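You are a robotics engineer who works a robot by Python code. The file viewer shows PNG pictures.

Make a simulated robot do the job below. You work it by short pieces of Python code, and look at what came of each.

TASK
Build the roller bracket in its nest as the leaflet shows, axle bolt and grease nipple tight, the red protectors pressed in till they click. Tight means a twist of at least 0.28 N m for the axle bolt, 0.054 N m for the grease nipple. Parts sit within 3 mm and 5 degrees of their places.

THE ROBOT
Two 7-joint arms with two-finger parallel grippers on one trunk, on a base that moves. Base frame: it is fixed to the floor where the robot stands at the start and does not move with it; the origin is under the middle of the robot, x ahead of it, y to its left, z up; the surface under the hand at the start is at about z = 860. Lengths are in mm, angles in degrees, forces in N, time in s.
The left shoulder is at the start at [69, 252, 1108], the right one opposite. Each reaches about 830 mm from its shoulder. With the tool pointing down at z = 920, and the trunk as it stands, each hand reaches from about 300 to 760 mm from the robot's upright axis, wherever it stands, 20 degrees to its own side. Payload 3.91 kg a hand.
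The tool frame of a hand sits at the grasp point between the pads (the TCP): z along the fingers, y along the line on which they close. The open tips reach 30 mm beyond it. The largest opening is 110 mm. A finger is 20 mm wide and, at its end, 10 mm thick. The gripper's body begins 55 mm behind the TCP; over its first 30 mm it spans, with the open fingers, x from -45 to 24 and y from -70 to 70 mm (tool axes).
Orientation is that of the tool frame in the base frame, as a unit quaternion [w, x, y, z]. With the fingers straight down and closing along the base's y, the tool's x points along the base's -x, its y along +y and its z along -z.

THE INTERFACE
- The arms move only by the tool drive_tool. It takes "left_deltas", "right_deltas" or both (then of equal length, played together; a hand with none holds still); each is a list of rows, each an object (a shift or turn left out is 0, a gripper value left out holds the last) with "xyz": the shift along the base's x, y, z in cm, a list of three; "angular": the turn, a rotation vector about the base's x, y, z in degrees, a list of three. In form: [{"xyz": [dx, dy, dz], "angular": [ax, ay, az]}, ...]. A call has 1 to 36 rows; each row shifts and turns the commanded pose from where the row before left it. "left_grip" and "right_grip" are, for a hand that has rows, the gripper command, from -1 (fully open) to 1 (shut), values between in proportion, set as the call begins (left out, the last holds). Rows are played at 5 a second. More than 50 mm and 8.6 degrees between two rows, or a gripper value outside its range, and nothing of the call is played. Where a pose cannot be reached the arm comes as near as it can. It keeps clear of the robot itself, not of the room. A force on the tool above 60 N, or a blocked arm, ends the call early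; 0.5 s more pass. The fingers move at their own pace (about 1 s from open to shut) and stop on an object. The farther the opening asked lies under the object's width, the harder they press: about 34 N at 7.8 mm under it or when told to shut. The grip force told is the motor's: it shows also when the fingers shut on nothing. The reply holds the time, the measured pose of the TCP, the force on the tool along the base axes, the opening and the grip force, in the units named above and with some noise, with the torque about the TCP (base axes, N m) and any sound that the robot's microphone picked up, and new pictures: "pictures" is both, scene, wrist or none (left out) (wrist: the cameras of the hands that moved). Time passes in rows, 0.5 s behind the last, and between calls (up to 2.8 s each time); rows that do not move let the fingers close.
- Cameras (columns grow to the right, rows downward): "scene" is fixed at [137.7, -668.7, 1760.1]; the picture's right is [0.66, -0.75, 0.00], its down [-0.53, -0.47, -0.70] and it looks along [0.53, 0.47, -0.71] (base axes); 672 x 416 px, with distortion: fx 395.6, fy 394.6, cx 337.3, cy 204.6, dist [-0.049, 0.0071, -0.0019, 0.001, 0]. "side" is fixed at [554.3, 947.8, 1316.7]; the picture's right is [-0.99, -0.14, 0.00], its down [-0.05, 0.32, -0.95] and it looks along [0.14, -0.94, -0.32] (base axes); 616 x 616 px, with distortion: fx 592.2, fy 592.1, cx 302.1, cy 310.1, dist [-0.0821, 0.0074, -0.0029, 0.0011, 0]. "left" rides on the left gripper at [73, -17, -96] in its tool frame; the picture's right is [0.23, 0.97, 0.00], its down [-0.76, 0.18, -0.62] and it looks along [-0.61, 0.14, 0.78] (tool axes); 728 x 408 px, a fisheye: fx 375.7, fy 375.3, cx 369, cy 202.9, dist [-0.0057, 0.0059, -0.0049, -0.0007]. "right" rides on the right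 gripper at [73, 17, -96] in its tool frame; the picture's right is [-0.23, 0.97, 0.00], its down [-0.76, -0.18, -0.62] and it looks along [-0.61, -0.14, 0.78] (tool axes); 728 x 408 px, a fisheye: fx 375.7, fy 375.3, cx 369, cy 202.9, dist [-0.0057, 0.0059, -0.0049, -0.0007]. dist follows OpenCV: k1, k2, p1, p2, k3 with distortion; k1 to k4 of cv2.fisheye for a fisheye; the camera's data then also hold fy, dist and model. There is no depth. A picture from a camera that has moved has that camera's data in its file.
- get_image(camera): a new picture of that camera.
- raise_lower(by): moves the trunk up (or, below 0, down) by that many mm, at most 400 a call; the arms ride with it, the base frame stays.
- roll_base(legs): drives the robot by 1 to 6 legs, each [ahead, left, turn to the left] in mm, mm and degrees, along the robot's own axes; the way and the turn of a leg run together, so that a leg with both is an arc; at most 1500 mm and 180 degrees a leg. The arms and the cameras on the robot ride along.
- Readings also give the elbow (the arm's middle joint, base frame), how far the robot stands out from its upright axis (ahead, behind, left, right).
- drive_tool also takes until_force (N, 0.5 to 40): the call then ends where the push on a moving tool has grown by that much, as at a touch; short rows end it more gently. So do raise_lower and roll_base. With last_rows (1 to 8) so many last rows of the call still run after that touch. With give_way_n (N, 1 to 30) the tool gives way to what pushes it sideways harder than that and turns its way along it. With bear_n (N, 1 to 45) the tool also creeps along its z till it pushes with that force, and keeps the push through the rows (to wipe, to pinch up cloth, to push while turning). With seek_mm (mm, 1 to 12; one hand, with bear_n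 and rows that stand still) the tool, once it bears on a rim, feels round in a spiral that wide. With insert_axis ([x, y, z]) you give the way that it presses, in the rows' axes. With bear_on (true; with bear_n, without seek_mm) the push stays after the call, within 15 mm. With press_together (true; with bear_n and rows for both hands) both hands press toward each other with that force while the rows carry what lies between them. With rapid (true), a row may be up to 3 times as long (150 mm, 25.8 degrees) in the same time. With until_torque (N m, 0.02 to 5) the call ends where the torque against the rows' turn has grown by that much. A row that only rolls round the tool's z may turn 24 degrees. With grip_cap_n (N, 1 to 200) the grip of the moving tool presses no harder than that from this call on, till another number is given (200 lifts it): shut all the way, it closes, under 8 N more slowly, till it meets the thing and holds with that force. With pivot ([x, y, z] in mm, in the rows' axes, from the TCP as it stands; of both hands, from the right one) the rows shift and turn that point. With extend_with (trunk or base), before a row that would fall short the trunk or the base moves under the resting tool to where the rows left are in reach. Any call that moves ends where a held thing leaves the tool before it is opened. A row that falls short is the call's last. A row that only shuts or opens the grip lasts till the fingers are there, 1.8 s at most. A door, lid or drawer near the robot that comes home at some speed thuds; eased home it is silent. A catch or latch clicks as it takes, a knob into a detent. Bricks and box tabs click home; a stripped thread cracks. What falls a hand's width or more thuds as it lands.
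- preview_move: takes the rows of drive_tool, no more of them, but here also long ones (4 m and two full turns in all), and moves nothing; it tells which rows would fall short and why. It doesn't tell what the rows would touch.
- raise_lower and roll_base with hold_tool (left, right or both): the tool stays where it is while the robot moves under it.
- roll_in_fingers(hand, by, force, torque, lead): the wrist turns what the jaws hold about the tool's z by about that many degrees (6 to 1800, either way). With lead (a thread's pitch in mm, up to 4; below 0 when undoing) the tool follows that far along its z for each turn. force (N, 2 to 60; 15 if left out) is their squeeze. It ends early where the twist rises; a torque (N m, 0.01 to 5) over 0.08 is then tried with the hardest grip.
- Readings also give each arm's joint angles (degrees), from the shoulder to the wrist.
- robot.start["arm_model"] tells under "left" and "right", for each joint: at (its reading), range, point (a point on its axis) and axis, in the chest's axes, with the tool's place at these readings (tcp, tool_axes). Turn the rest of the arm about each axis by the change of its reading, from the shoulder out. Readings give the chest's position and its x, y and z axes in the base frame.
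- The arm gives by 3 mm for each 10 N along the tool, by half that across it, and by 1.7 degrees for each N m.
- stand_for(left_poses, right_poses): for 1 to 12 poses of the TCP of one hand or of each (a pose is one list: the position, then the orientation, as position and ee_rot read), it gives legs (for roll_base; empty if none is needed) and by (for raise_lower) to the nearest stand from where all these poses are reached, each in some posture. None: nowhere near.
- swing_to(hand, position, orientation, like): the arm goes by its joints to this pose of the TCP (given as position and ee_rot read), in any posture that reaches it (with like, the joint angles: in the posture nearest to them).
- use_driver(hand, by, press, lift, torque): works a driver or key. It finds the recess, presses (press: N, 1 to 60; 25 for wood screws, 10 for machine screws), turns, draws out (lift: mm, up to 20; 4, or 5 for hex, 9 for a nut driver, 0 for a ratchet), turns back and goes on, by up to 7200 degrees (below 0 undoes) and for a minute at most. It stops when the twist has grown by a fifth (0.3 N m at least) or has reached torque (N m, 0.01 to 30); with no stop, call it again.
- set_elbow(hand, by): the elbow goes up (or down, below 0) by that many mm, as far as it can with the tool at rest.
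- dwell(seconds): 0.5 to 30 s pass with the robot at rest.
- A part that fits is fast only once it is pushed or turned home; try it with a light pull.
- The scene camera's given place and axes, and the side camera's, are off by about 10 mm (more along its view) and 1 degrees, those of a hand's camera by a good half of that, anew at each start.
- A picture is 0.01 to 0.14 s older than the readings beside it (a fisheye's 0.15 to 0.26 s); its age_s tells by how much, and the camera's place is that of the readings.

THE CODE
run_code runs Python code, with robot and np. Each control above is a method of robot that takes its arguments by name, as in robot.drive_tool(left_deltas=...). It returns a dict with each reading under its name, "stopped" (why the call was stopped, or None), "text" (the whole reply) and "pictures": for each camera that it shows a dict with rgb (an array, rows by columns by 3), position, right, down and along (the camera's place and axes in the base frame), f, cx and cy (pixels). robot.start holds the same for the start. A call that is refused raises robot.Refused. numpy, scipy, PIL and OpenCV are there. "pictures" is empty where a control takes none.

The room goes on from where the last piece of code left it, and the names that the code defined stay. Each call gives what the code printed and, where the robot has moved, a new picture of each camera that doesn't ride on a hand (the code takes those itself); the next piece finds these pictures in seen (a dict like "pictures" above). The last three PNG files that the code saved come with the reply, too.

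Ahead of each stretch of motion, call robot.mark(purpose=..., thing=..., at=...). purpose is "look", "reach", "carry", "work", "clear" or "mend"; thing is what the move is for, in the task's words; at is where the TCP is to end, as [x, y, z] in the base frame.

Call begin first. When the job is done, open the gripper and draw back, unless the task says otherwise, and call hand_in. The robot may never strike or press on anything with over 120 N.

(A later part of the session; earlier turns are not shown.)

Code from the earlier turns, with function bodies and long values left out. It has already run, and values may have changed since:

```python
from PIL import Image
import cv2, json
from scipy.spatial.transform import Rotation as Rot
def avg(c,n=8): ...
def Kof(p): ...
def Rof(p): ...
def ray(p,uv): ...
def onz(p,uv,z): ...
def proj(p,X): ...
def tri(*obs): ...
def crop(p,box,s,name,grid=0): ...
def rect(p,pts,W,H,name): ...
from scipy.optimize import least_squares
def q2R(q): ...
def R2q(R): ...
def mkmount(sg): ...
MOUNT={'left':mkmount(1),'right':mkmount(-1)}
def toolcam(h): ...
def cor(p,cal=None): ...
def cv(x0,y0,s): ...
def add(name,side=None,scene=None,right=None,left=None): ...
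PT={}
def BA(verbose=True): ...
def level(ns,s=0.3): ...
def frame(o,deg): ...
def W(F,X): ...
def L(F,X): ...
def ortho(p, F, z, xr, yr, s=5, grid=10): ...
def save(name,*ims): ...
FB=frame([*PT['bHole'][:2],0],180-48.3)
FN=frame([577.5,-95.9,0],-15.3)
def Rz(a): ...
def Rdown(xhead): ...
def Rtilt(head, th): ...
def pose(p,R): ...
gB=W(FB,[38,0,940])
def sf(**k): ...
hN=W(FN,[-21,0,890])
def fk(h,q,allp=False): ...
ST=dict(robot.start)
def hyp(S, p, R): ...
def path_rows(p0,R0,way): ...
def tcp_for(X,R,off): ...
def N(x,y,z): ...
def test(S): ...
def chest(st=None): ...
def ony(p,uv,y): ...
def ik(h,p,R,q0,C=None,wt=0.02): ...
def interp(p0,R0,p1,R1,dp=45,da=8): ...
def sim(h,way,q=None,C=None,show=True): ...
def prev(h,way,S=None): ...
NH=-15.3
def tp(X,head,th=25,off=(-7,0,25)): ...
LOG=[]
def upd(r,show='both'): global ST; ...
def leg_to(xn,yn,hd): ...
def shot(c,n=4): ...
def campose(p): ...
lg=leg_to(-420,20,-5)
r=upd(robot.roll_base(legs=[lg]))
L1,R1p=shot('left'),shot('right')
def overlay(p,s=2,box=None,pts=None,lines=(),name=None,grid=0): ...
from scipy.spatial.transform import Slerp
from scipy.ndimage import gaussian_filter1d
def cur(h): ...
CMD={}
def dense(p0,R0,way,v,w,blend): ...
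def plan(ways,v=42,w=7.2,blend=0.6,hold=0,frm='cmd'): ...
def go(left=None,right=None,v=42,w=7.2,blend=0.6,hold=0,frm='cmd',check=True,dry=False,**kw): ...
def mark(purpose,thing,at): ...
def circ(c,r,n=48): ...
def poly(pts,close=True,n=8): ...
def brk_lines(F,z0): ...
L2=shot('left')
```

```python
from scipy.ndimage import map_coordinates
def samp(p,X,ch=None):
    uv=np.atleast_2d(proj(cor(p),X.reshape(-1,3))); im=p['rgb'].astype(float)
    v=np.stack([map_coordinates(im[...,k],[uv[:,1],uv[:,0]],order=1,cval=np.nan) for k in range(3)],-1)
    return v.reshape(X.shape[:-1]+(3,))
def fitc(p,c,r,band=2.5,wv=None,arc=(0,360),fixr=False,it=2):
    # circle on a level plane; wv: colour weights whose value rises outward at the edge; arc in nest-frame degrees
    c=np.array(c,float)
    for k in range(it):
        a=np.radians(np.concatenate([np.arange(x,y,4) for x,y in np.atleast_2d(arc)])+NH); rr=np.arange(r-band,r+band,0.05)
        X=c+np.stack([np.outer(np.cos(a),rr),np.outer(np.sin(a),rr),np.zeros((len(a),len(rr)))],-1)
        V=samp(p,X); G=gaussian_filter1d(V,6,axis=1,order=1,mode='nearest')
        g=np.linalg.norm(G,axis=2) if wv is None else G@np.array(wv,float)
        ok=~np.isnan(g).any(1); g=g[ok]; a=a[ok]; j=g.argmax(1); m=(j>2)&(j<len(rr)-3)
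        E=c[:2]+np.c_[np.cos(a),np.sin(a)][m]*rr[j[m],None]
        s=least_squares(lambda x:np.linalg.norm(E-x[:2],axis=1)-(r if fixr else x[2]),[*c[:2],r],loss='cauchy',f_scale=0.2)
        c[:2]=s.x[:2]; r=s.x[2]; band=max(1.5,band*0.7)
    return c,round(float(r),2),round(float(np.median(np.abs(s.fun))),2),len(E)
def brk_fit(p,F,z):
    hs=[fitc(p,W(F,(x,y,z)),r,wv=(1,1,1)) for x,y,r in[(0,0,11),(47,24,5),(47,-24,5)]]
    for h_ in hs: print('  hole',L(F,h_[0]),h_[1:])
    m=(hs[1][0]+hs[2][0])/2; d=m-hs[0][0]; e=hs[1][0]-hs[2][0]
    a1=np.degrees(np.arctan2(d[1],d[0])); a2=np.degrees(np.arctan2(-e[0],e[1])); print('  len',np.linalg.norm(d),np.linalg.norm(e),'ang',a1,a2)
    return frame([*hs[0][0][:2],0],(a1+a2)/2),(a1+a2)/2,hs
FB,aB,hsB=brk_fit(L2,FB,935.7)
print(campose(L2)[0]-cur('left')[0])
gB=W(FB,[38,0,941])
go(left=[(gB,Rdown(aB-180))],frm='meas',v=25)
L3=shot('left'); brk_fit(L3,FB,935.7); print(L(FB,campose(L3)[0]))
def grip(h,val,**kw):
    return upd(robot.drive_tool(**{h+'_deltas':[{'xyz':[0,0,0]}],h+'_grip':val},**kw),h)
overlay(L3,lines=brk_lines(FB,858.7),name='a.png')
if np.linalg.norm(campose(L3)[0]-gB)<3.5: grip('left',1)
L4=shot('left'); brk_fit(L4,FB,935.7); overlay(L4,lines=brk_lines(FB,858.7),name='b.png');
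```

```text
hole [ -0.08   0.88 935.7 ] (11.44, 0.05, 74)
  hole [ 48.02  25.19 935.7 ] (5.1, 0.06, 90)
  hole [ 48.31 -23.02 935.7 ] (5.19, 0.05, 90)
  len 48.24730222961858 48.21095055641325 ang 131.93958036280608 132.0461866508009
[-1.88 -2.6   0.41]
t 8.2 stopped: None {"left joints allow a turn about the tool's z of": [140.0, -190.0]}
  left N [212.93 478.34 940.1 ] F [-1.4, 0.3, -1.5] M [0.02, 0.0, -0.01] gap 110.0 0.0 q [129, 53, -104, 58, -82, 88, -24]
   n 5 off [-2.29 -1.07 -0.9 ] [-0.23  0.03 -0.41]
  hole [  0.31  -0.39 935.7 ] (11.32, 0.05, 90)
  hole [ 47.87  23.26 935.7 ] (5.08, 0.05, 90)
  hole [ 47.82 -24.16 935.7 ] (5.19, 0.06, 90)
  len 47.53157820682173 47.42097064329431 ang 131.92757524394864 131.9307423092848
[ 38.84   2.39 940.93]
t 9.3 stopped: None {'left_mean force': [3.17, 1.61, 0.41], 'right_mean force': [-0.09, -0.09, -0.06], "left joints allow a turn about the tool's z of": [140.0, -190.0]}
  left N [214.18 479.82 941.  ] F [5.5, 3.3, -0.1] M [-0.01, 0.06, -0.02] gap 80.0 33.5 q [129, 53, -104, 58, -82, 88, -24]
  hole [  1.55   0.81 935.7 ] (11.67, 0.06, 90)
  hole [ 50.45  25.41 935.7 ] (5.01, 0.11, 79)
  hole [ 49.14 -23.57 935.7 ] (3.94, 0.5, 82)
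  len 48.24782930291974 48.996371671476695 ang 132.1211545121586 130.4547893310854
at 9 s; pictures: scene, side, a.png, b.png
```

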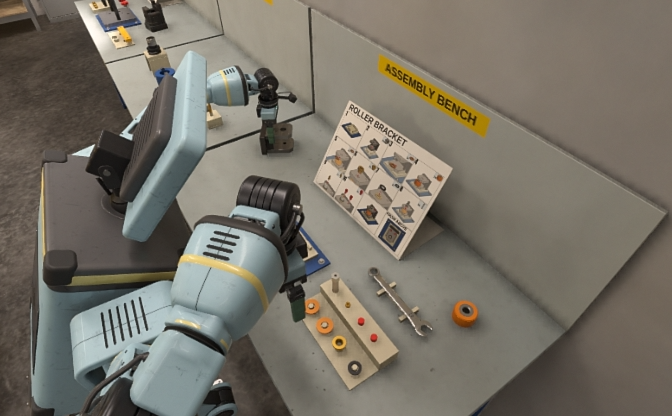

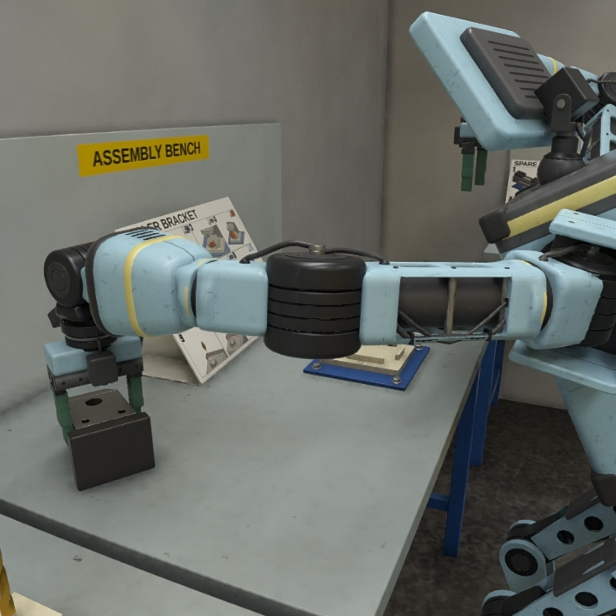

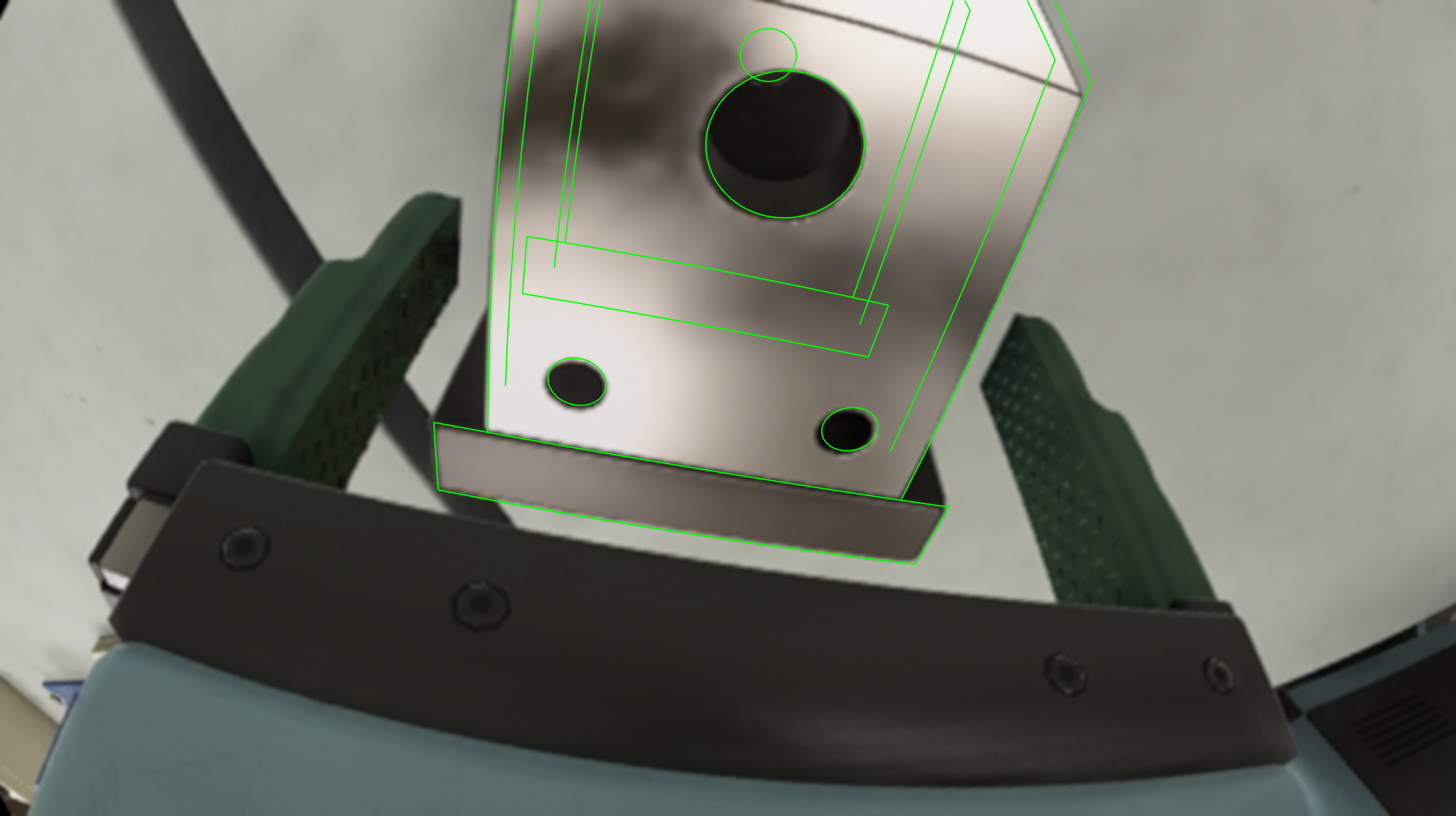

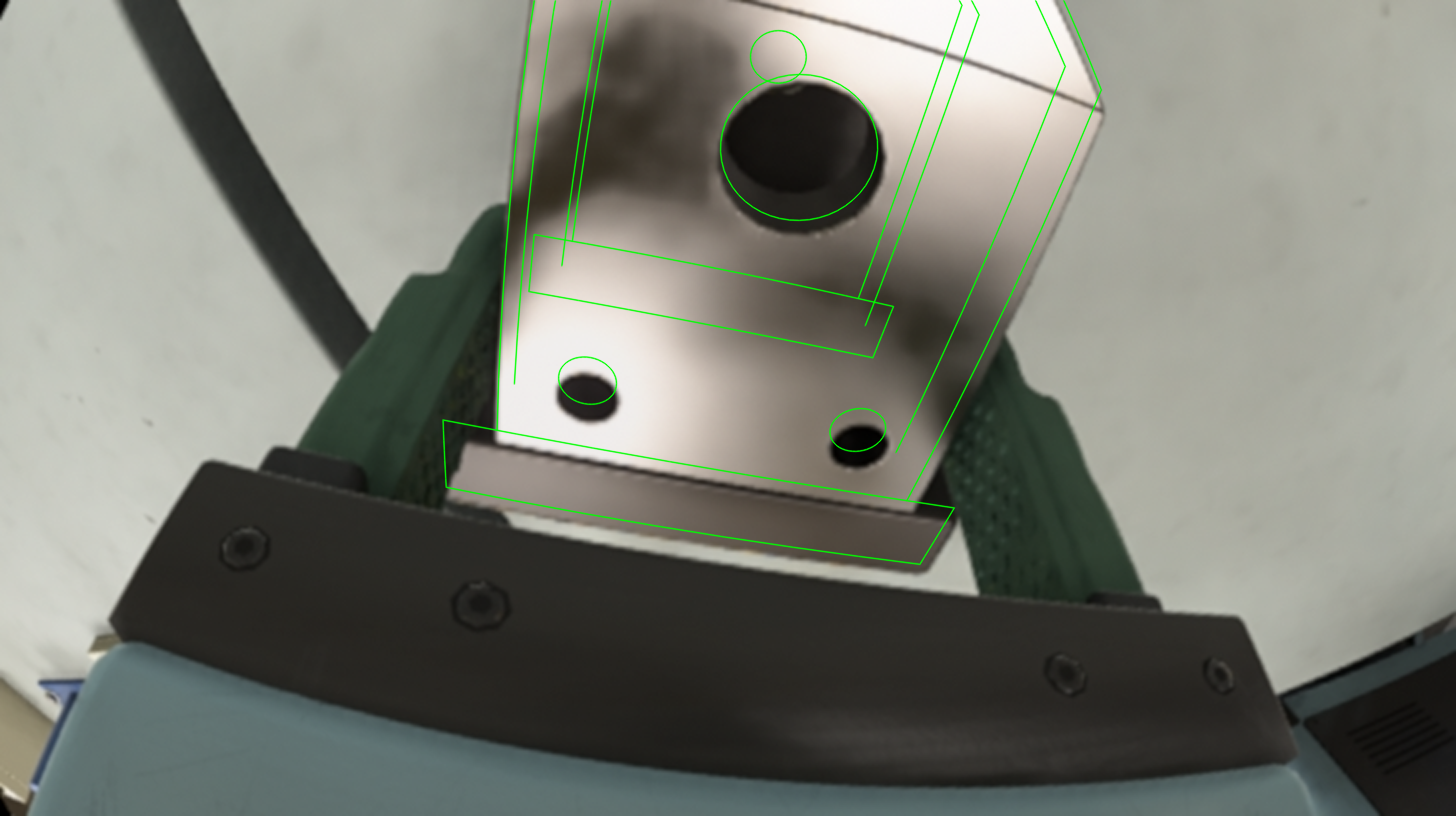

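```python
gN=N(16,0,958.5)
mark('carry','roller bracket',gN)
go(left=[(gB+[0,0,45],Rdown(aB-180)),(N(90,280,1005),Rdown(-115)),(gN+[0,0,40],Rdown(NH-180)),(gN+[0,0,22],Rdown(NH-180))],v=[25,40,40,15])
L5=shot('left'); R5=shot('right')
def nest_lines(F=None,z=876.1):
    F=F or FN
    out=[W(F,poly([(75,62,z),(75,-62,z),(-75,-62,z),(-75,62,z)])),W(F,poly([(95,99.5,862.7),(95,-99.5,862.7),(-95,-99.5,862.7),(-95,99.5,862.7)])+[-2.5,0,0])]
    for x0,x1,y0,y1 in[(61,69,-40,40),(-64,-57,-20,20),(-42,30,41.5,49),(-42,30,-49,-41.5)]: out.append(W(F,poly([(x0,y0,z),(x1,y0,z),(x1,y1,z),(x0,y1,z)])))
    return out
def atpose(p,pos,R):
    t,Rm=MOUNT[p['cam']]; q=dict(p); q['position']=pos+R@t; q['right'],q['down'],q['along']=Rm@R.T; return q
print(L(FN,campose(L5)[0]))
overlay(L5,lines=nest_lines(),name='a.png'); overlay(R5,5,(500,0,728,200),lines=nest_lines(),name='b.png'); S5=shot('side'); overlay(S5,7,(295,260,455,400),lines=nest_lines(),name='c.png');
```

```text
t 15.7 stopped: None {"left joints allow a turn about the tool's z of": [80.0, -290.0]}
  left N [ 15.96  -2.27 978.3 ] F [-0.4, -0.6, -28.4] M [-0.01, 0.01, 0.03] gap 80.0 34.1 q [131, 16, -93, 103, -79, 88, -89]
   n 26 off [-0.04 -2.27 -2.2 ] [0.07 0.36 0.13]
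[ 16.61  -4.4  980.07]
at 16 s; pictures: scene, side, a.png, b.png, c.png
```

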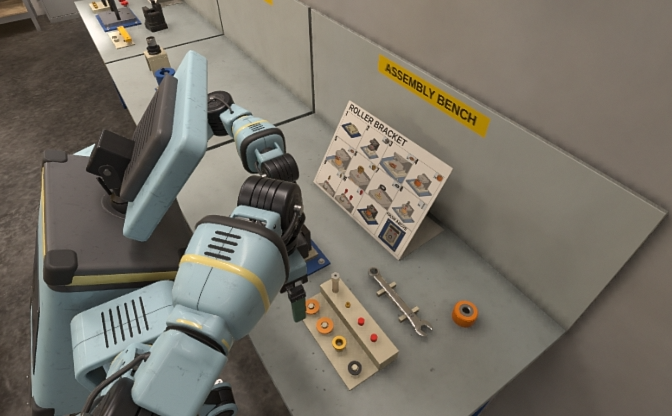

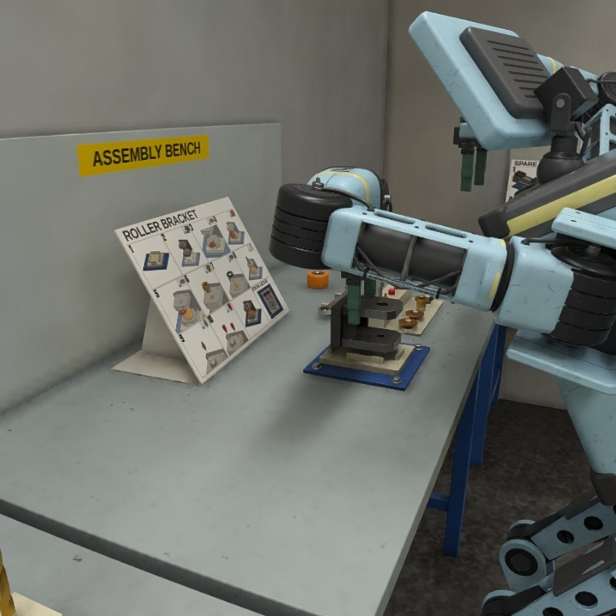

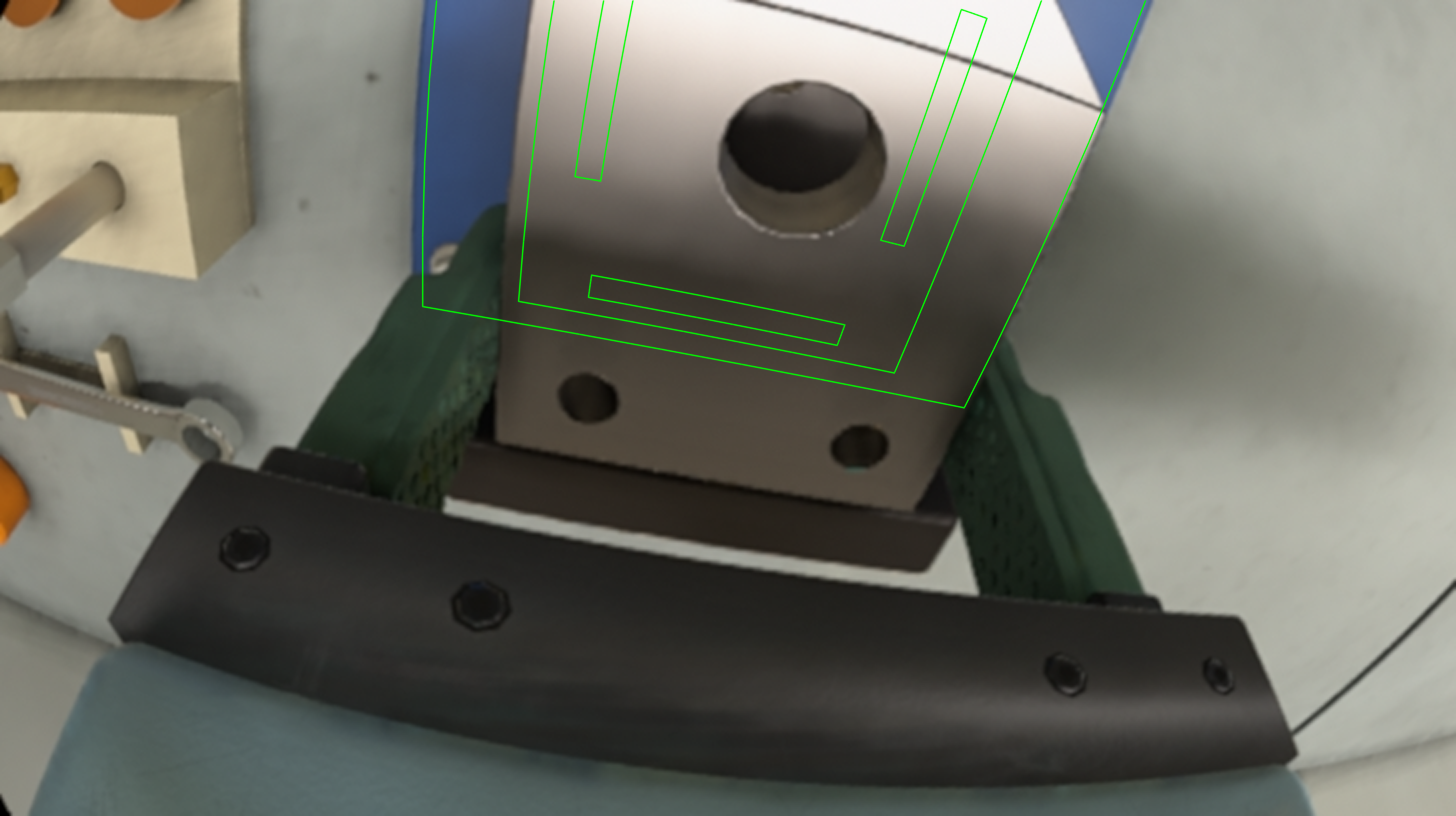

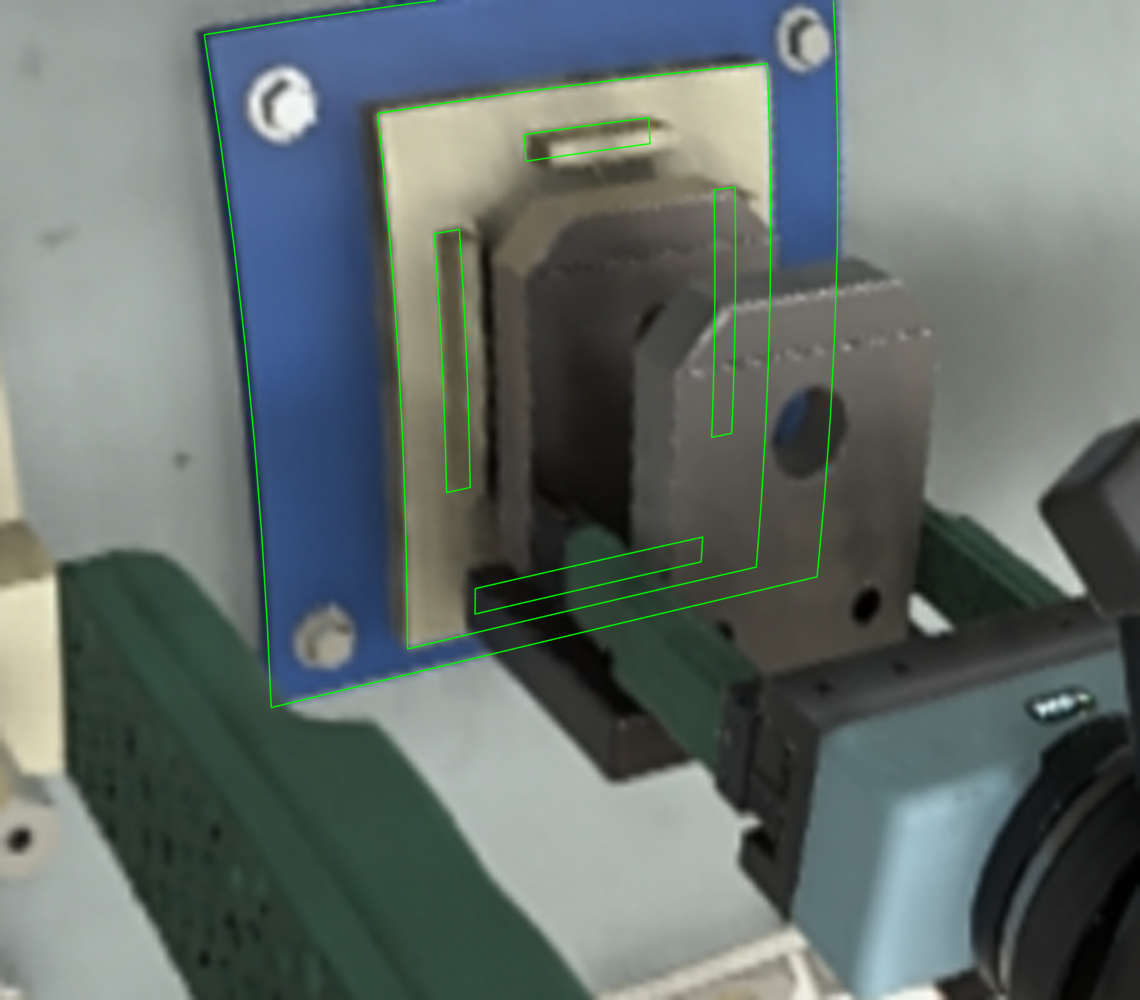

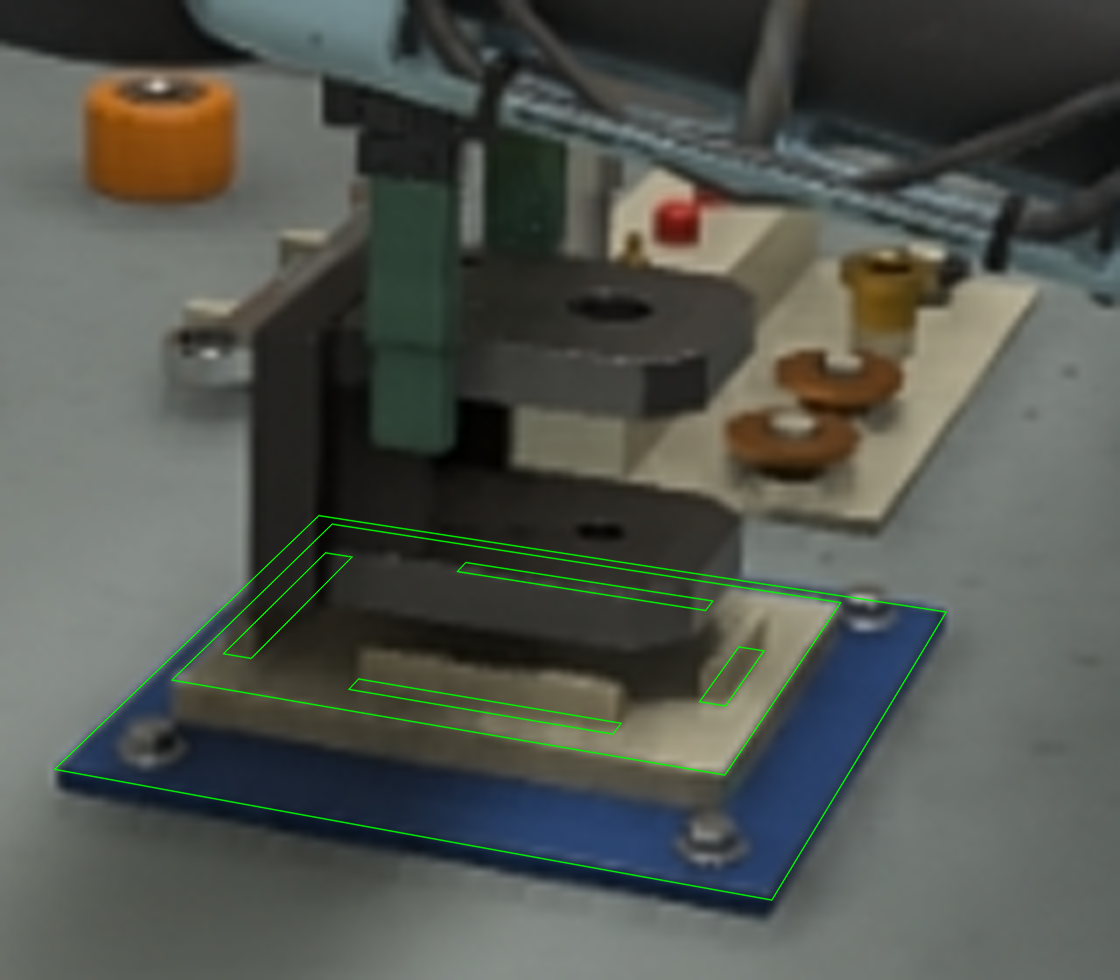

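```python
def shift(p,x):
    q=dict(p); q['position']=p['position']+x[:3]; q['right'],q['down'],q['along']=Rof(p)@Rot.from_rotvec(np.radians(x[3:])).as_matrix().T; return q
def reg(p,obs,sp=3,sr=0.15,lines=()):
    X=np.array([PT[n] if isinstance(n,str) else n for n,uv in obs]); U=np.array([uv for n,uv in obs])
    def f(x):
        q=cor(shift(p,x)); res=[((proj(q,X)-U)/0.5).ravel(),x[:3]/sp,x[3:]/sr]
        for uv,z,ax,val in lines: res.append([(L(FN,onz(q,uv,z))[ax]-val)/0.3])
        return np.concatenate(res)
    s=least_squares(f,np.zeros(6),diff_step=None,x_scale=1,loss='soft_l1',f_scale=2); print('reg',FN[1].T@s.x[:3],s.x[3:],'res',np.abs(s.fun).max().round(1)); return shift(p,s.x)
u=cv(500,0,5)
R5r=reg(R5,[('nestFR',u(380,114)),('nestFL',u(770,66)),('nestBR',u(408,648)),('blueFR',u(205,38)),('blueBR',u(272,708)),('bolt',u(18,839))])
X,e=tri((cor(R5r),u(811,431)),(cor(S5),cv(295,260,7)(610,307))); print('top hole',L(FN,X),e)
u=cv(0,0,2)
L5r=reg(L5,[('blkA',u(178,116)),('blkB',u(197,279))],sp=6,lines=[(u(413,200),862.7,1,-99.5),(u(423,20),862.7,1,-99.5),(u(1146,20),862.7,1,99.5),(u(1115,90),862.7,1,99.5)])
print('tcp',L(FN,campose(L5r)[0]))
zt=campose(L5r)[0][2]-5.0
F5,a5,hs=brk_fit(L5r,frame([*onz(cor(L5r),u(802,159),zt)[:2],0],NH),zt); print(L(FN,hs[0][0]),a5)
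save('a.png',ortho(R5r,FN,X[2],(-70,70),(-60,60),6),ortho(R5r,FN,876.1,(-70,70),(-60,60),6))
u=cv(0,0,2)
R1r=reg(R1p,[('nestFR',cv(500,0,5)(380,114)),('nestFL',cv(500,0,5)(770,66)),('nestBR',cv(500,0,5)(408,648)),('blueFR',cv(500,0,5)(205,38)),('blueBR',cv(500,0,5)(272,708)),('bolt',cv(500,0,5)(18,839))])
save('b.png',ortho(R1r,FN,876.1,(-80,80),(-60,60),6),ortho(R1r,FN,886.1,(-80,80),(-60,60),6))
Fh=frame([*X[:2],0],NH)
save('c.png',overlay(S5,8,(320,280,420,380),lines=brk_lines(Fh,X[2]-77)),overlay(R5r,5,(580,20,700,170),lines=brk_lines(Fh,X[2]-77)))
```

```text
reg [ 0.17  0.01 -0.24] [-0.01  0.03  0.02] res 0.9
top hole [-21.5   -3.08 973.03] [0.4, 0.4]
reg [ 1.22  1.7  -5.37] [-0.1  -0.01  0.15] res 2.5
tcp [ 17.85  -2.68 974.71]
  hole [  0.12   0.25 969.71] (11.65, 0.06, 90)
  hole [ 49.01  24.84 969.71] (5.25, 0.05, 90)
  hole [ 49.23 -23.87 969.71] (5.32, 0.09, 90)
  len 48.99581156750648 48.70955457410619 ang -15.026987504953281 -15.045334076912354
[-19.71  -2.58 969.71] -15.036160790932819
reg [ 0.78  0.13 -0.66] [-0.02  0.05  0.  ] res 1.0
at 16 s; pictures: a.png, b.png, c.png
```

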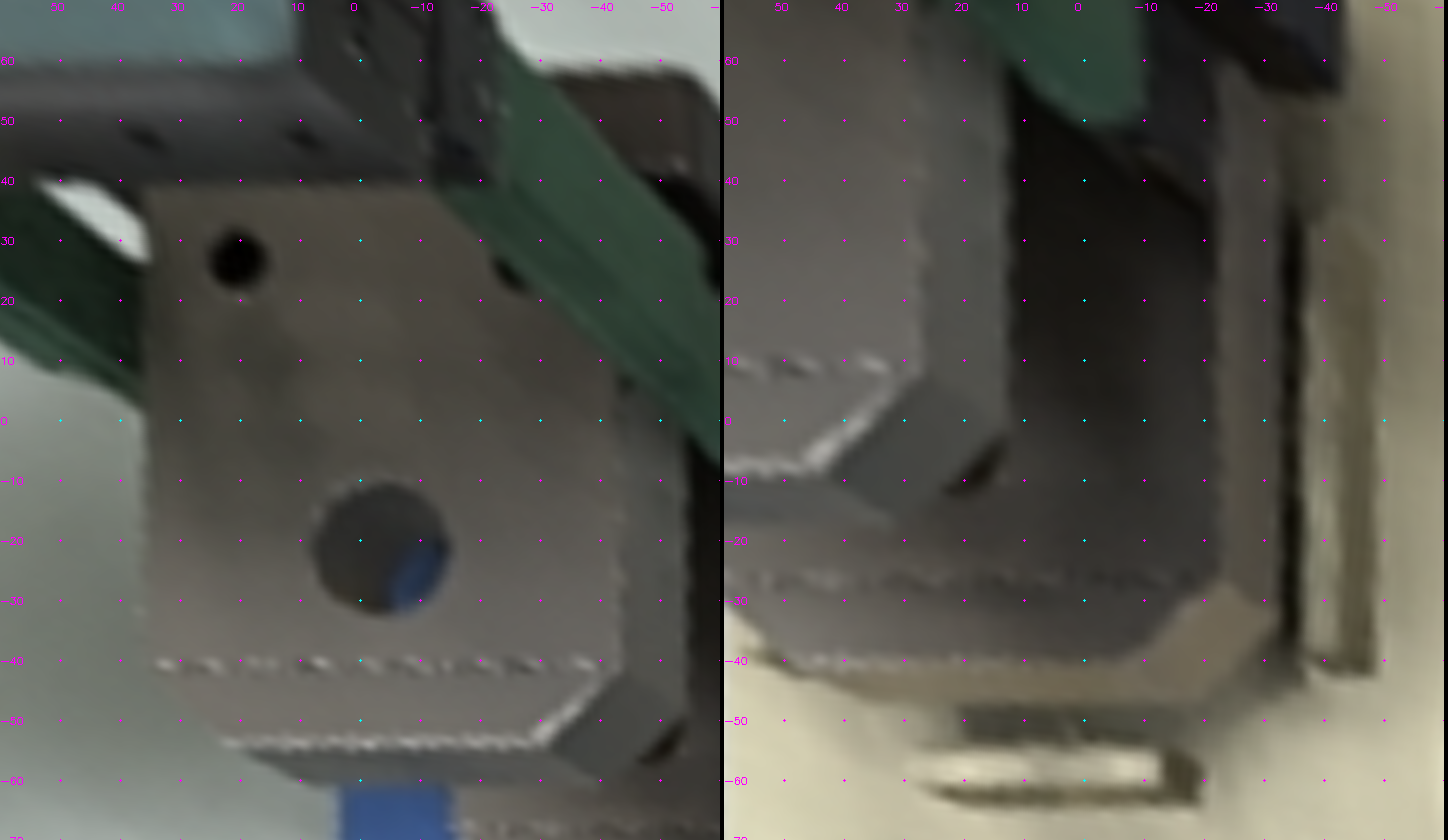

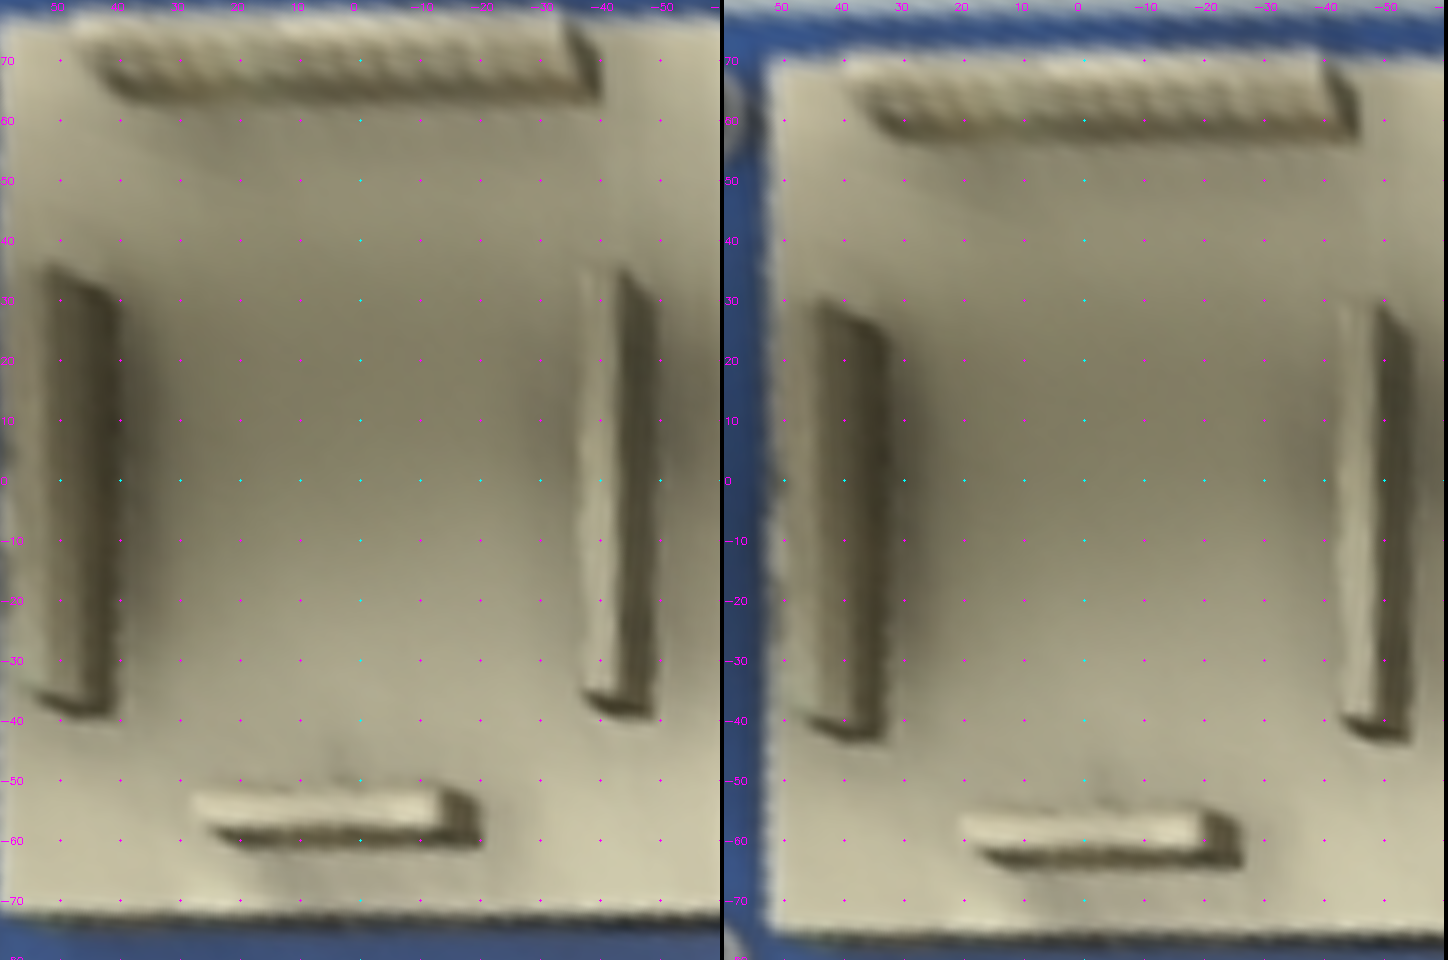

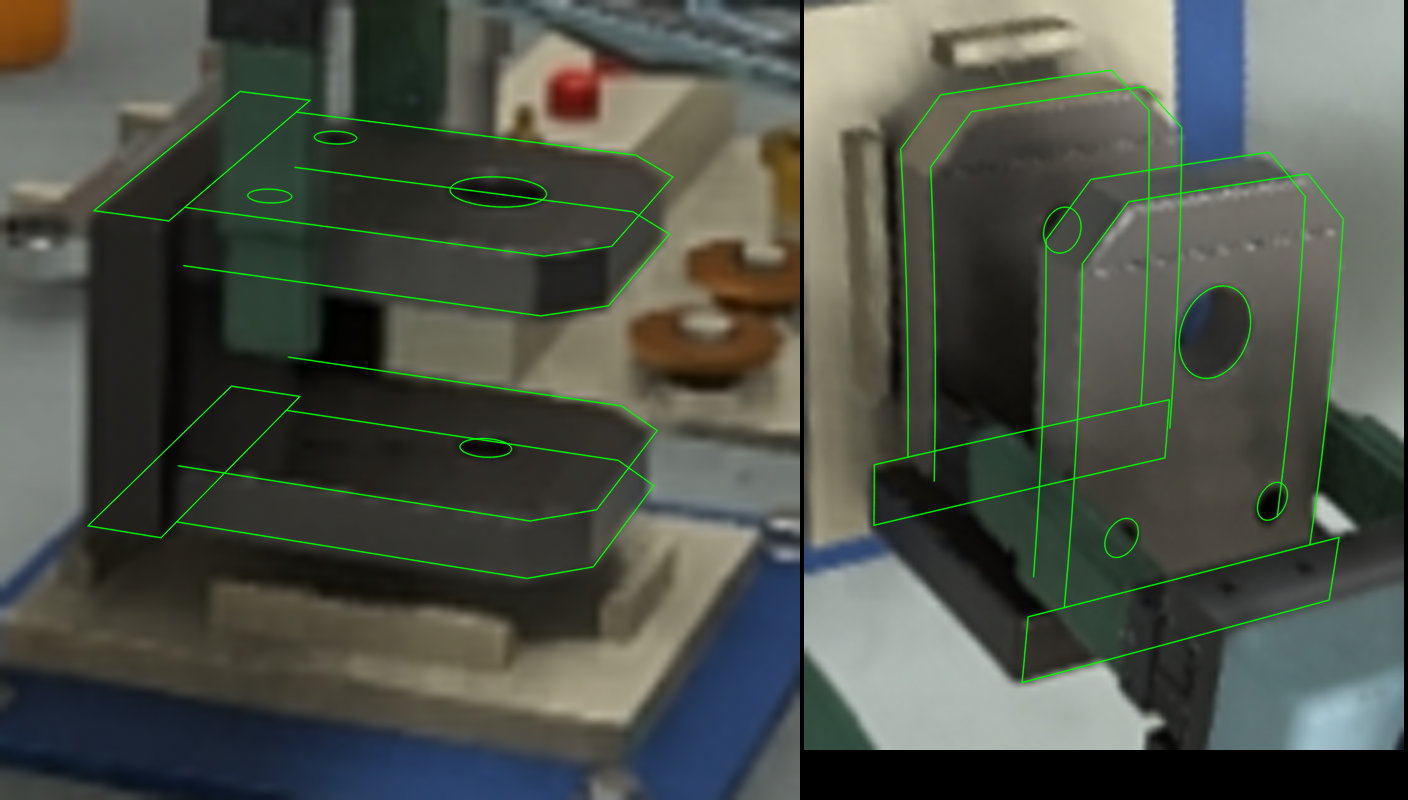

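```python
def dN(x,y,z): return FN[1]@np.array([x,y,z],float)
p0,R0=CMD['left']; Rn=Rz(-0.15)@R0
r=go(left=[(p0+dN(-0.6,2.8,-4),Rn),(p0+dN(-0.6,2.8,-25),Rn)],v=[3,3.5],blend=0.3,until_force=24,hold=2)
print(r['text'])
R6=shot('right'); S6=shot('side'); L6=shot('left')
Fh=frame(N(-22,-0.3,0),NH)
R6r=dict(R5r); R6r['rgb']=R6['rgb']
save('c.png',overlay(S6,8,(320,280,420,380),lines=brk_lines(Fh,876.1)),overlay(R6r,5,(560,10,700,170),lines=brk_lines(Fh,876.1)))
```

```text
t 18.6 stopped: None {'left_mean force': [-0.19, -0.36, -16.43], 'right_mean force': [0.31, 0.3, -0.07], "left joints allow a turn about the tool's z of": [80.0, -290.0]}
  left N [ 14.99   0.16 959.2 ] F [1.0, -1.6, -16.9] M [0.32, 0.12, -0.07] gap 80.1 34.0 q [129, 17, -94, 104, -81, 87, -89]
   n 11 off [-0.41 -2.64  3.7 ] [-0.02  0.11 -0.18]
time_s: 18.6
left_position: [592.0, -99.7, 959.2]
left_ee_rot: [-0.001, 0.136, 0.991, 0.0]
left_wrist_force: [1.0, -1.6, -16.9]
left_mean force: [-0.19, -0.36, -16.43]
left_moment: [0.32, 0.12, -0.07]
left_finger_gap: 80.1
left_finger_force: 34.0
left_joint angles: [129.2, 16.9, -93.8, 104.3, -80.8, 86.8, -88.8]
left_elbow: [648.9, 204.7, 1165.9]
right_position: [376.5, -345.0, 1189.7]
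right_ee_rot: [-0.001, 0.174, 0.985, 0.0]
right_wrist_force: [-0.2, -0.3, -0.6]
right_mean force: [0.31, 0.3, -0.07]
right_moment: [0.0, 0.01, 0.0]
right_finger_gap: 109.9
right_finger_force: 0.1
right_joint angles: [29.9, 131.0, 35.0, 120.1, 142.3, -93.1, 44.8]
right_elbow: [93.3, -458.6, 1342.3]
left joints allow a turn about the tool's z of: [80.0, -290.0]
trunk travel left (down, up): [-373.0, 142.0]
robot x, y, heading: [171.5, 34.7, -20.0]
stands out: [490.0, 300.0, 375.0, 572.0]
chest position: [223.7, 18.2, 1117.1]
chest axes: [[0.8199, -0.2983, -0.4886], [0.3418, 0.9398, -0.0001], [0.4592, -0.167, 0.8725]]
at 19 s; pictures: scene, side, c.png
```

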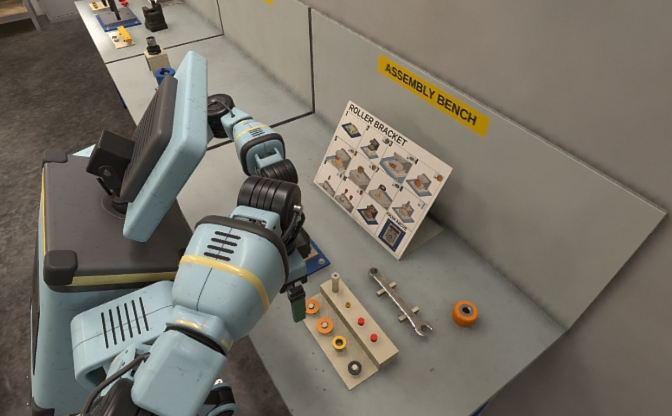

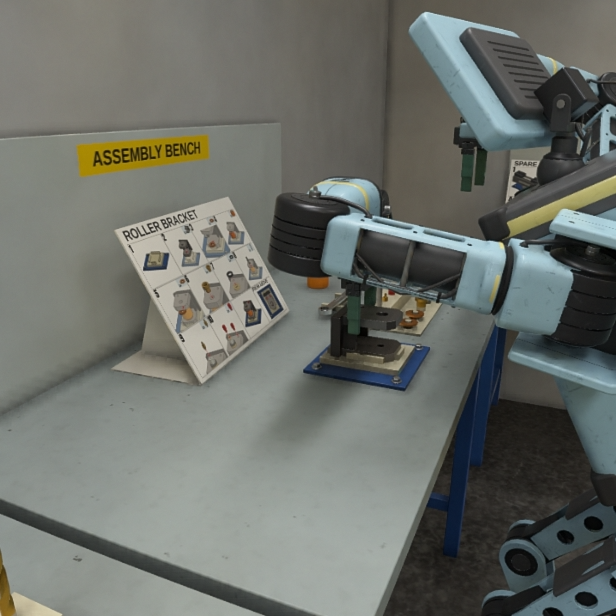

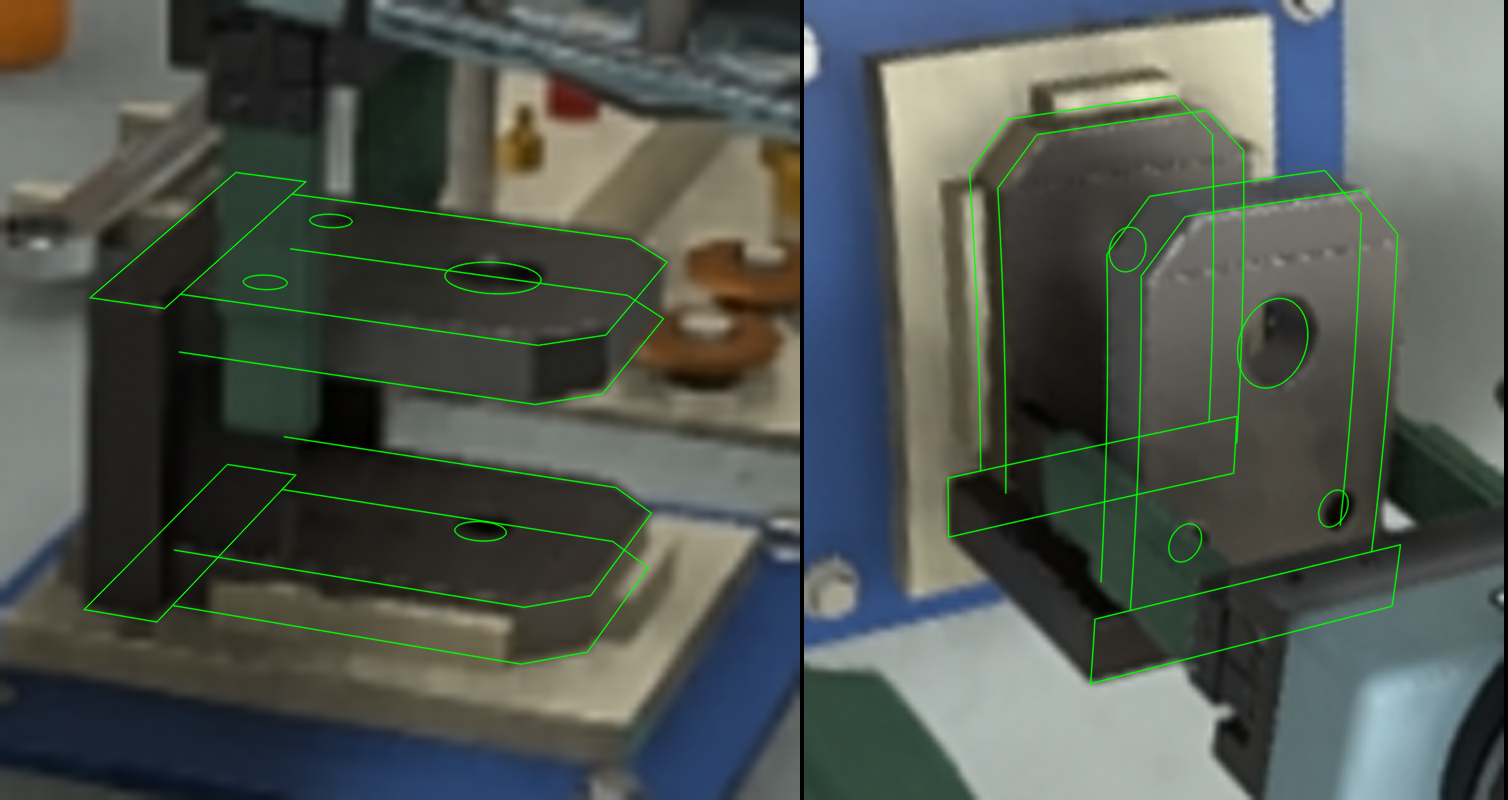

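```python
p0,R0=CMD['left']
r=go(left=[(p0+dN(0,0,-4.5),R0)],v=2.5,blend=0,until_force=17,hold=2)
S6=shot('side'); R6=shot('right'); R6r['rgb']=R6['rgb']
save('c.png',overlay(S6,8,(320,280,420,380),lines=brk_lines(Fh,876.1)),overlay(R6r,5,(560,10,700,170),lines=brk_lines(Fh,876.1)))
save('b.png',overlay(S6,8,(320,280,420,380)),overlay(R6r,5,(560,10,700,170)))
```

```text
t 20.1 stopped: None {'left_mean force': [2.47, -2.82, -3.79], 'right_mean force': [0.13, -0.31, -0.03], "left joints allow a turn about the tool's z of": [80.0, -290.0]}
  left N [ 14.96   0.26 959.2 ] F [4.5, 2.0, -3.1] M [-0.5, 0.52, 0.12] gap 80.1 34.2 q [129, 17, -94, 104, -81, 87, -89]
   n 4 off [-0.44 -2.54  8.2 ] [ 0.11  0.02 -0.06]
at 20 s; pictures: scene, side, c.png, b.png
```

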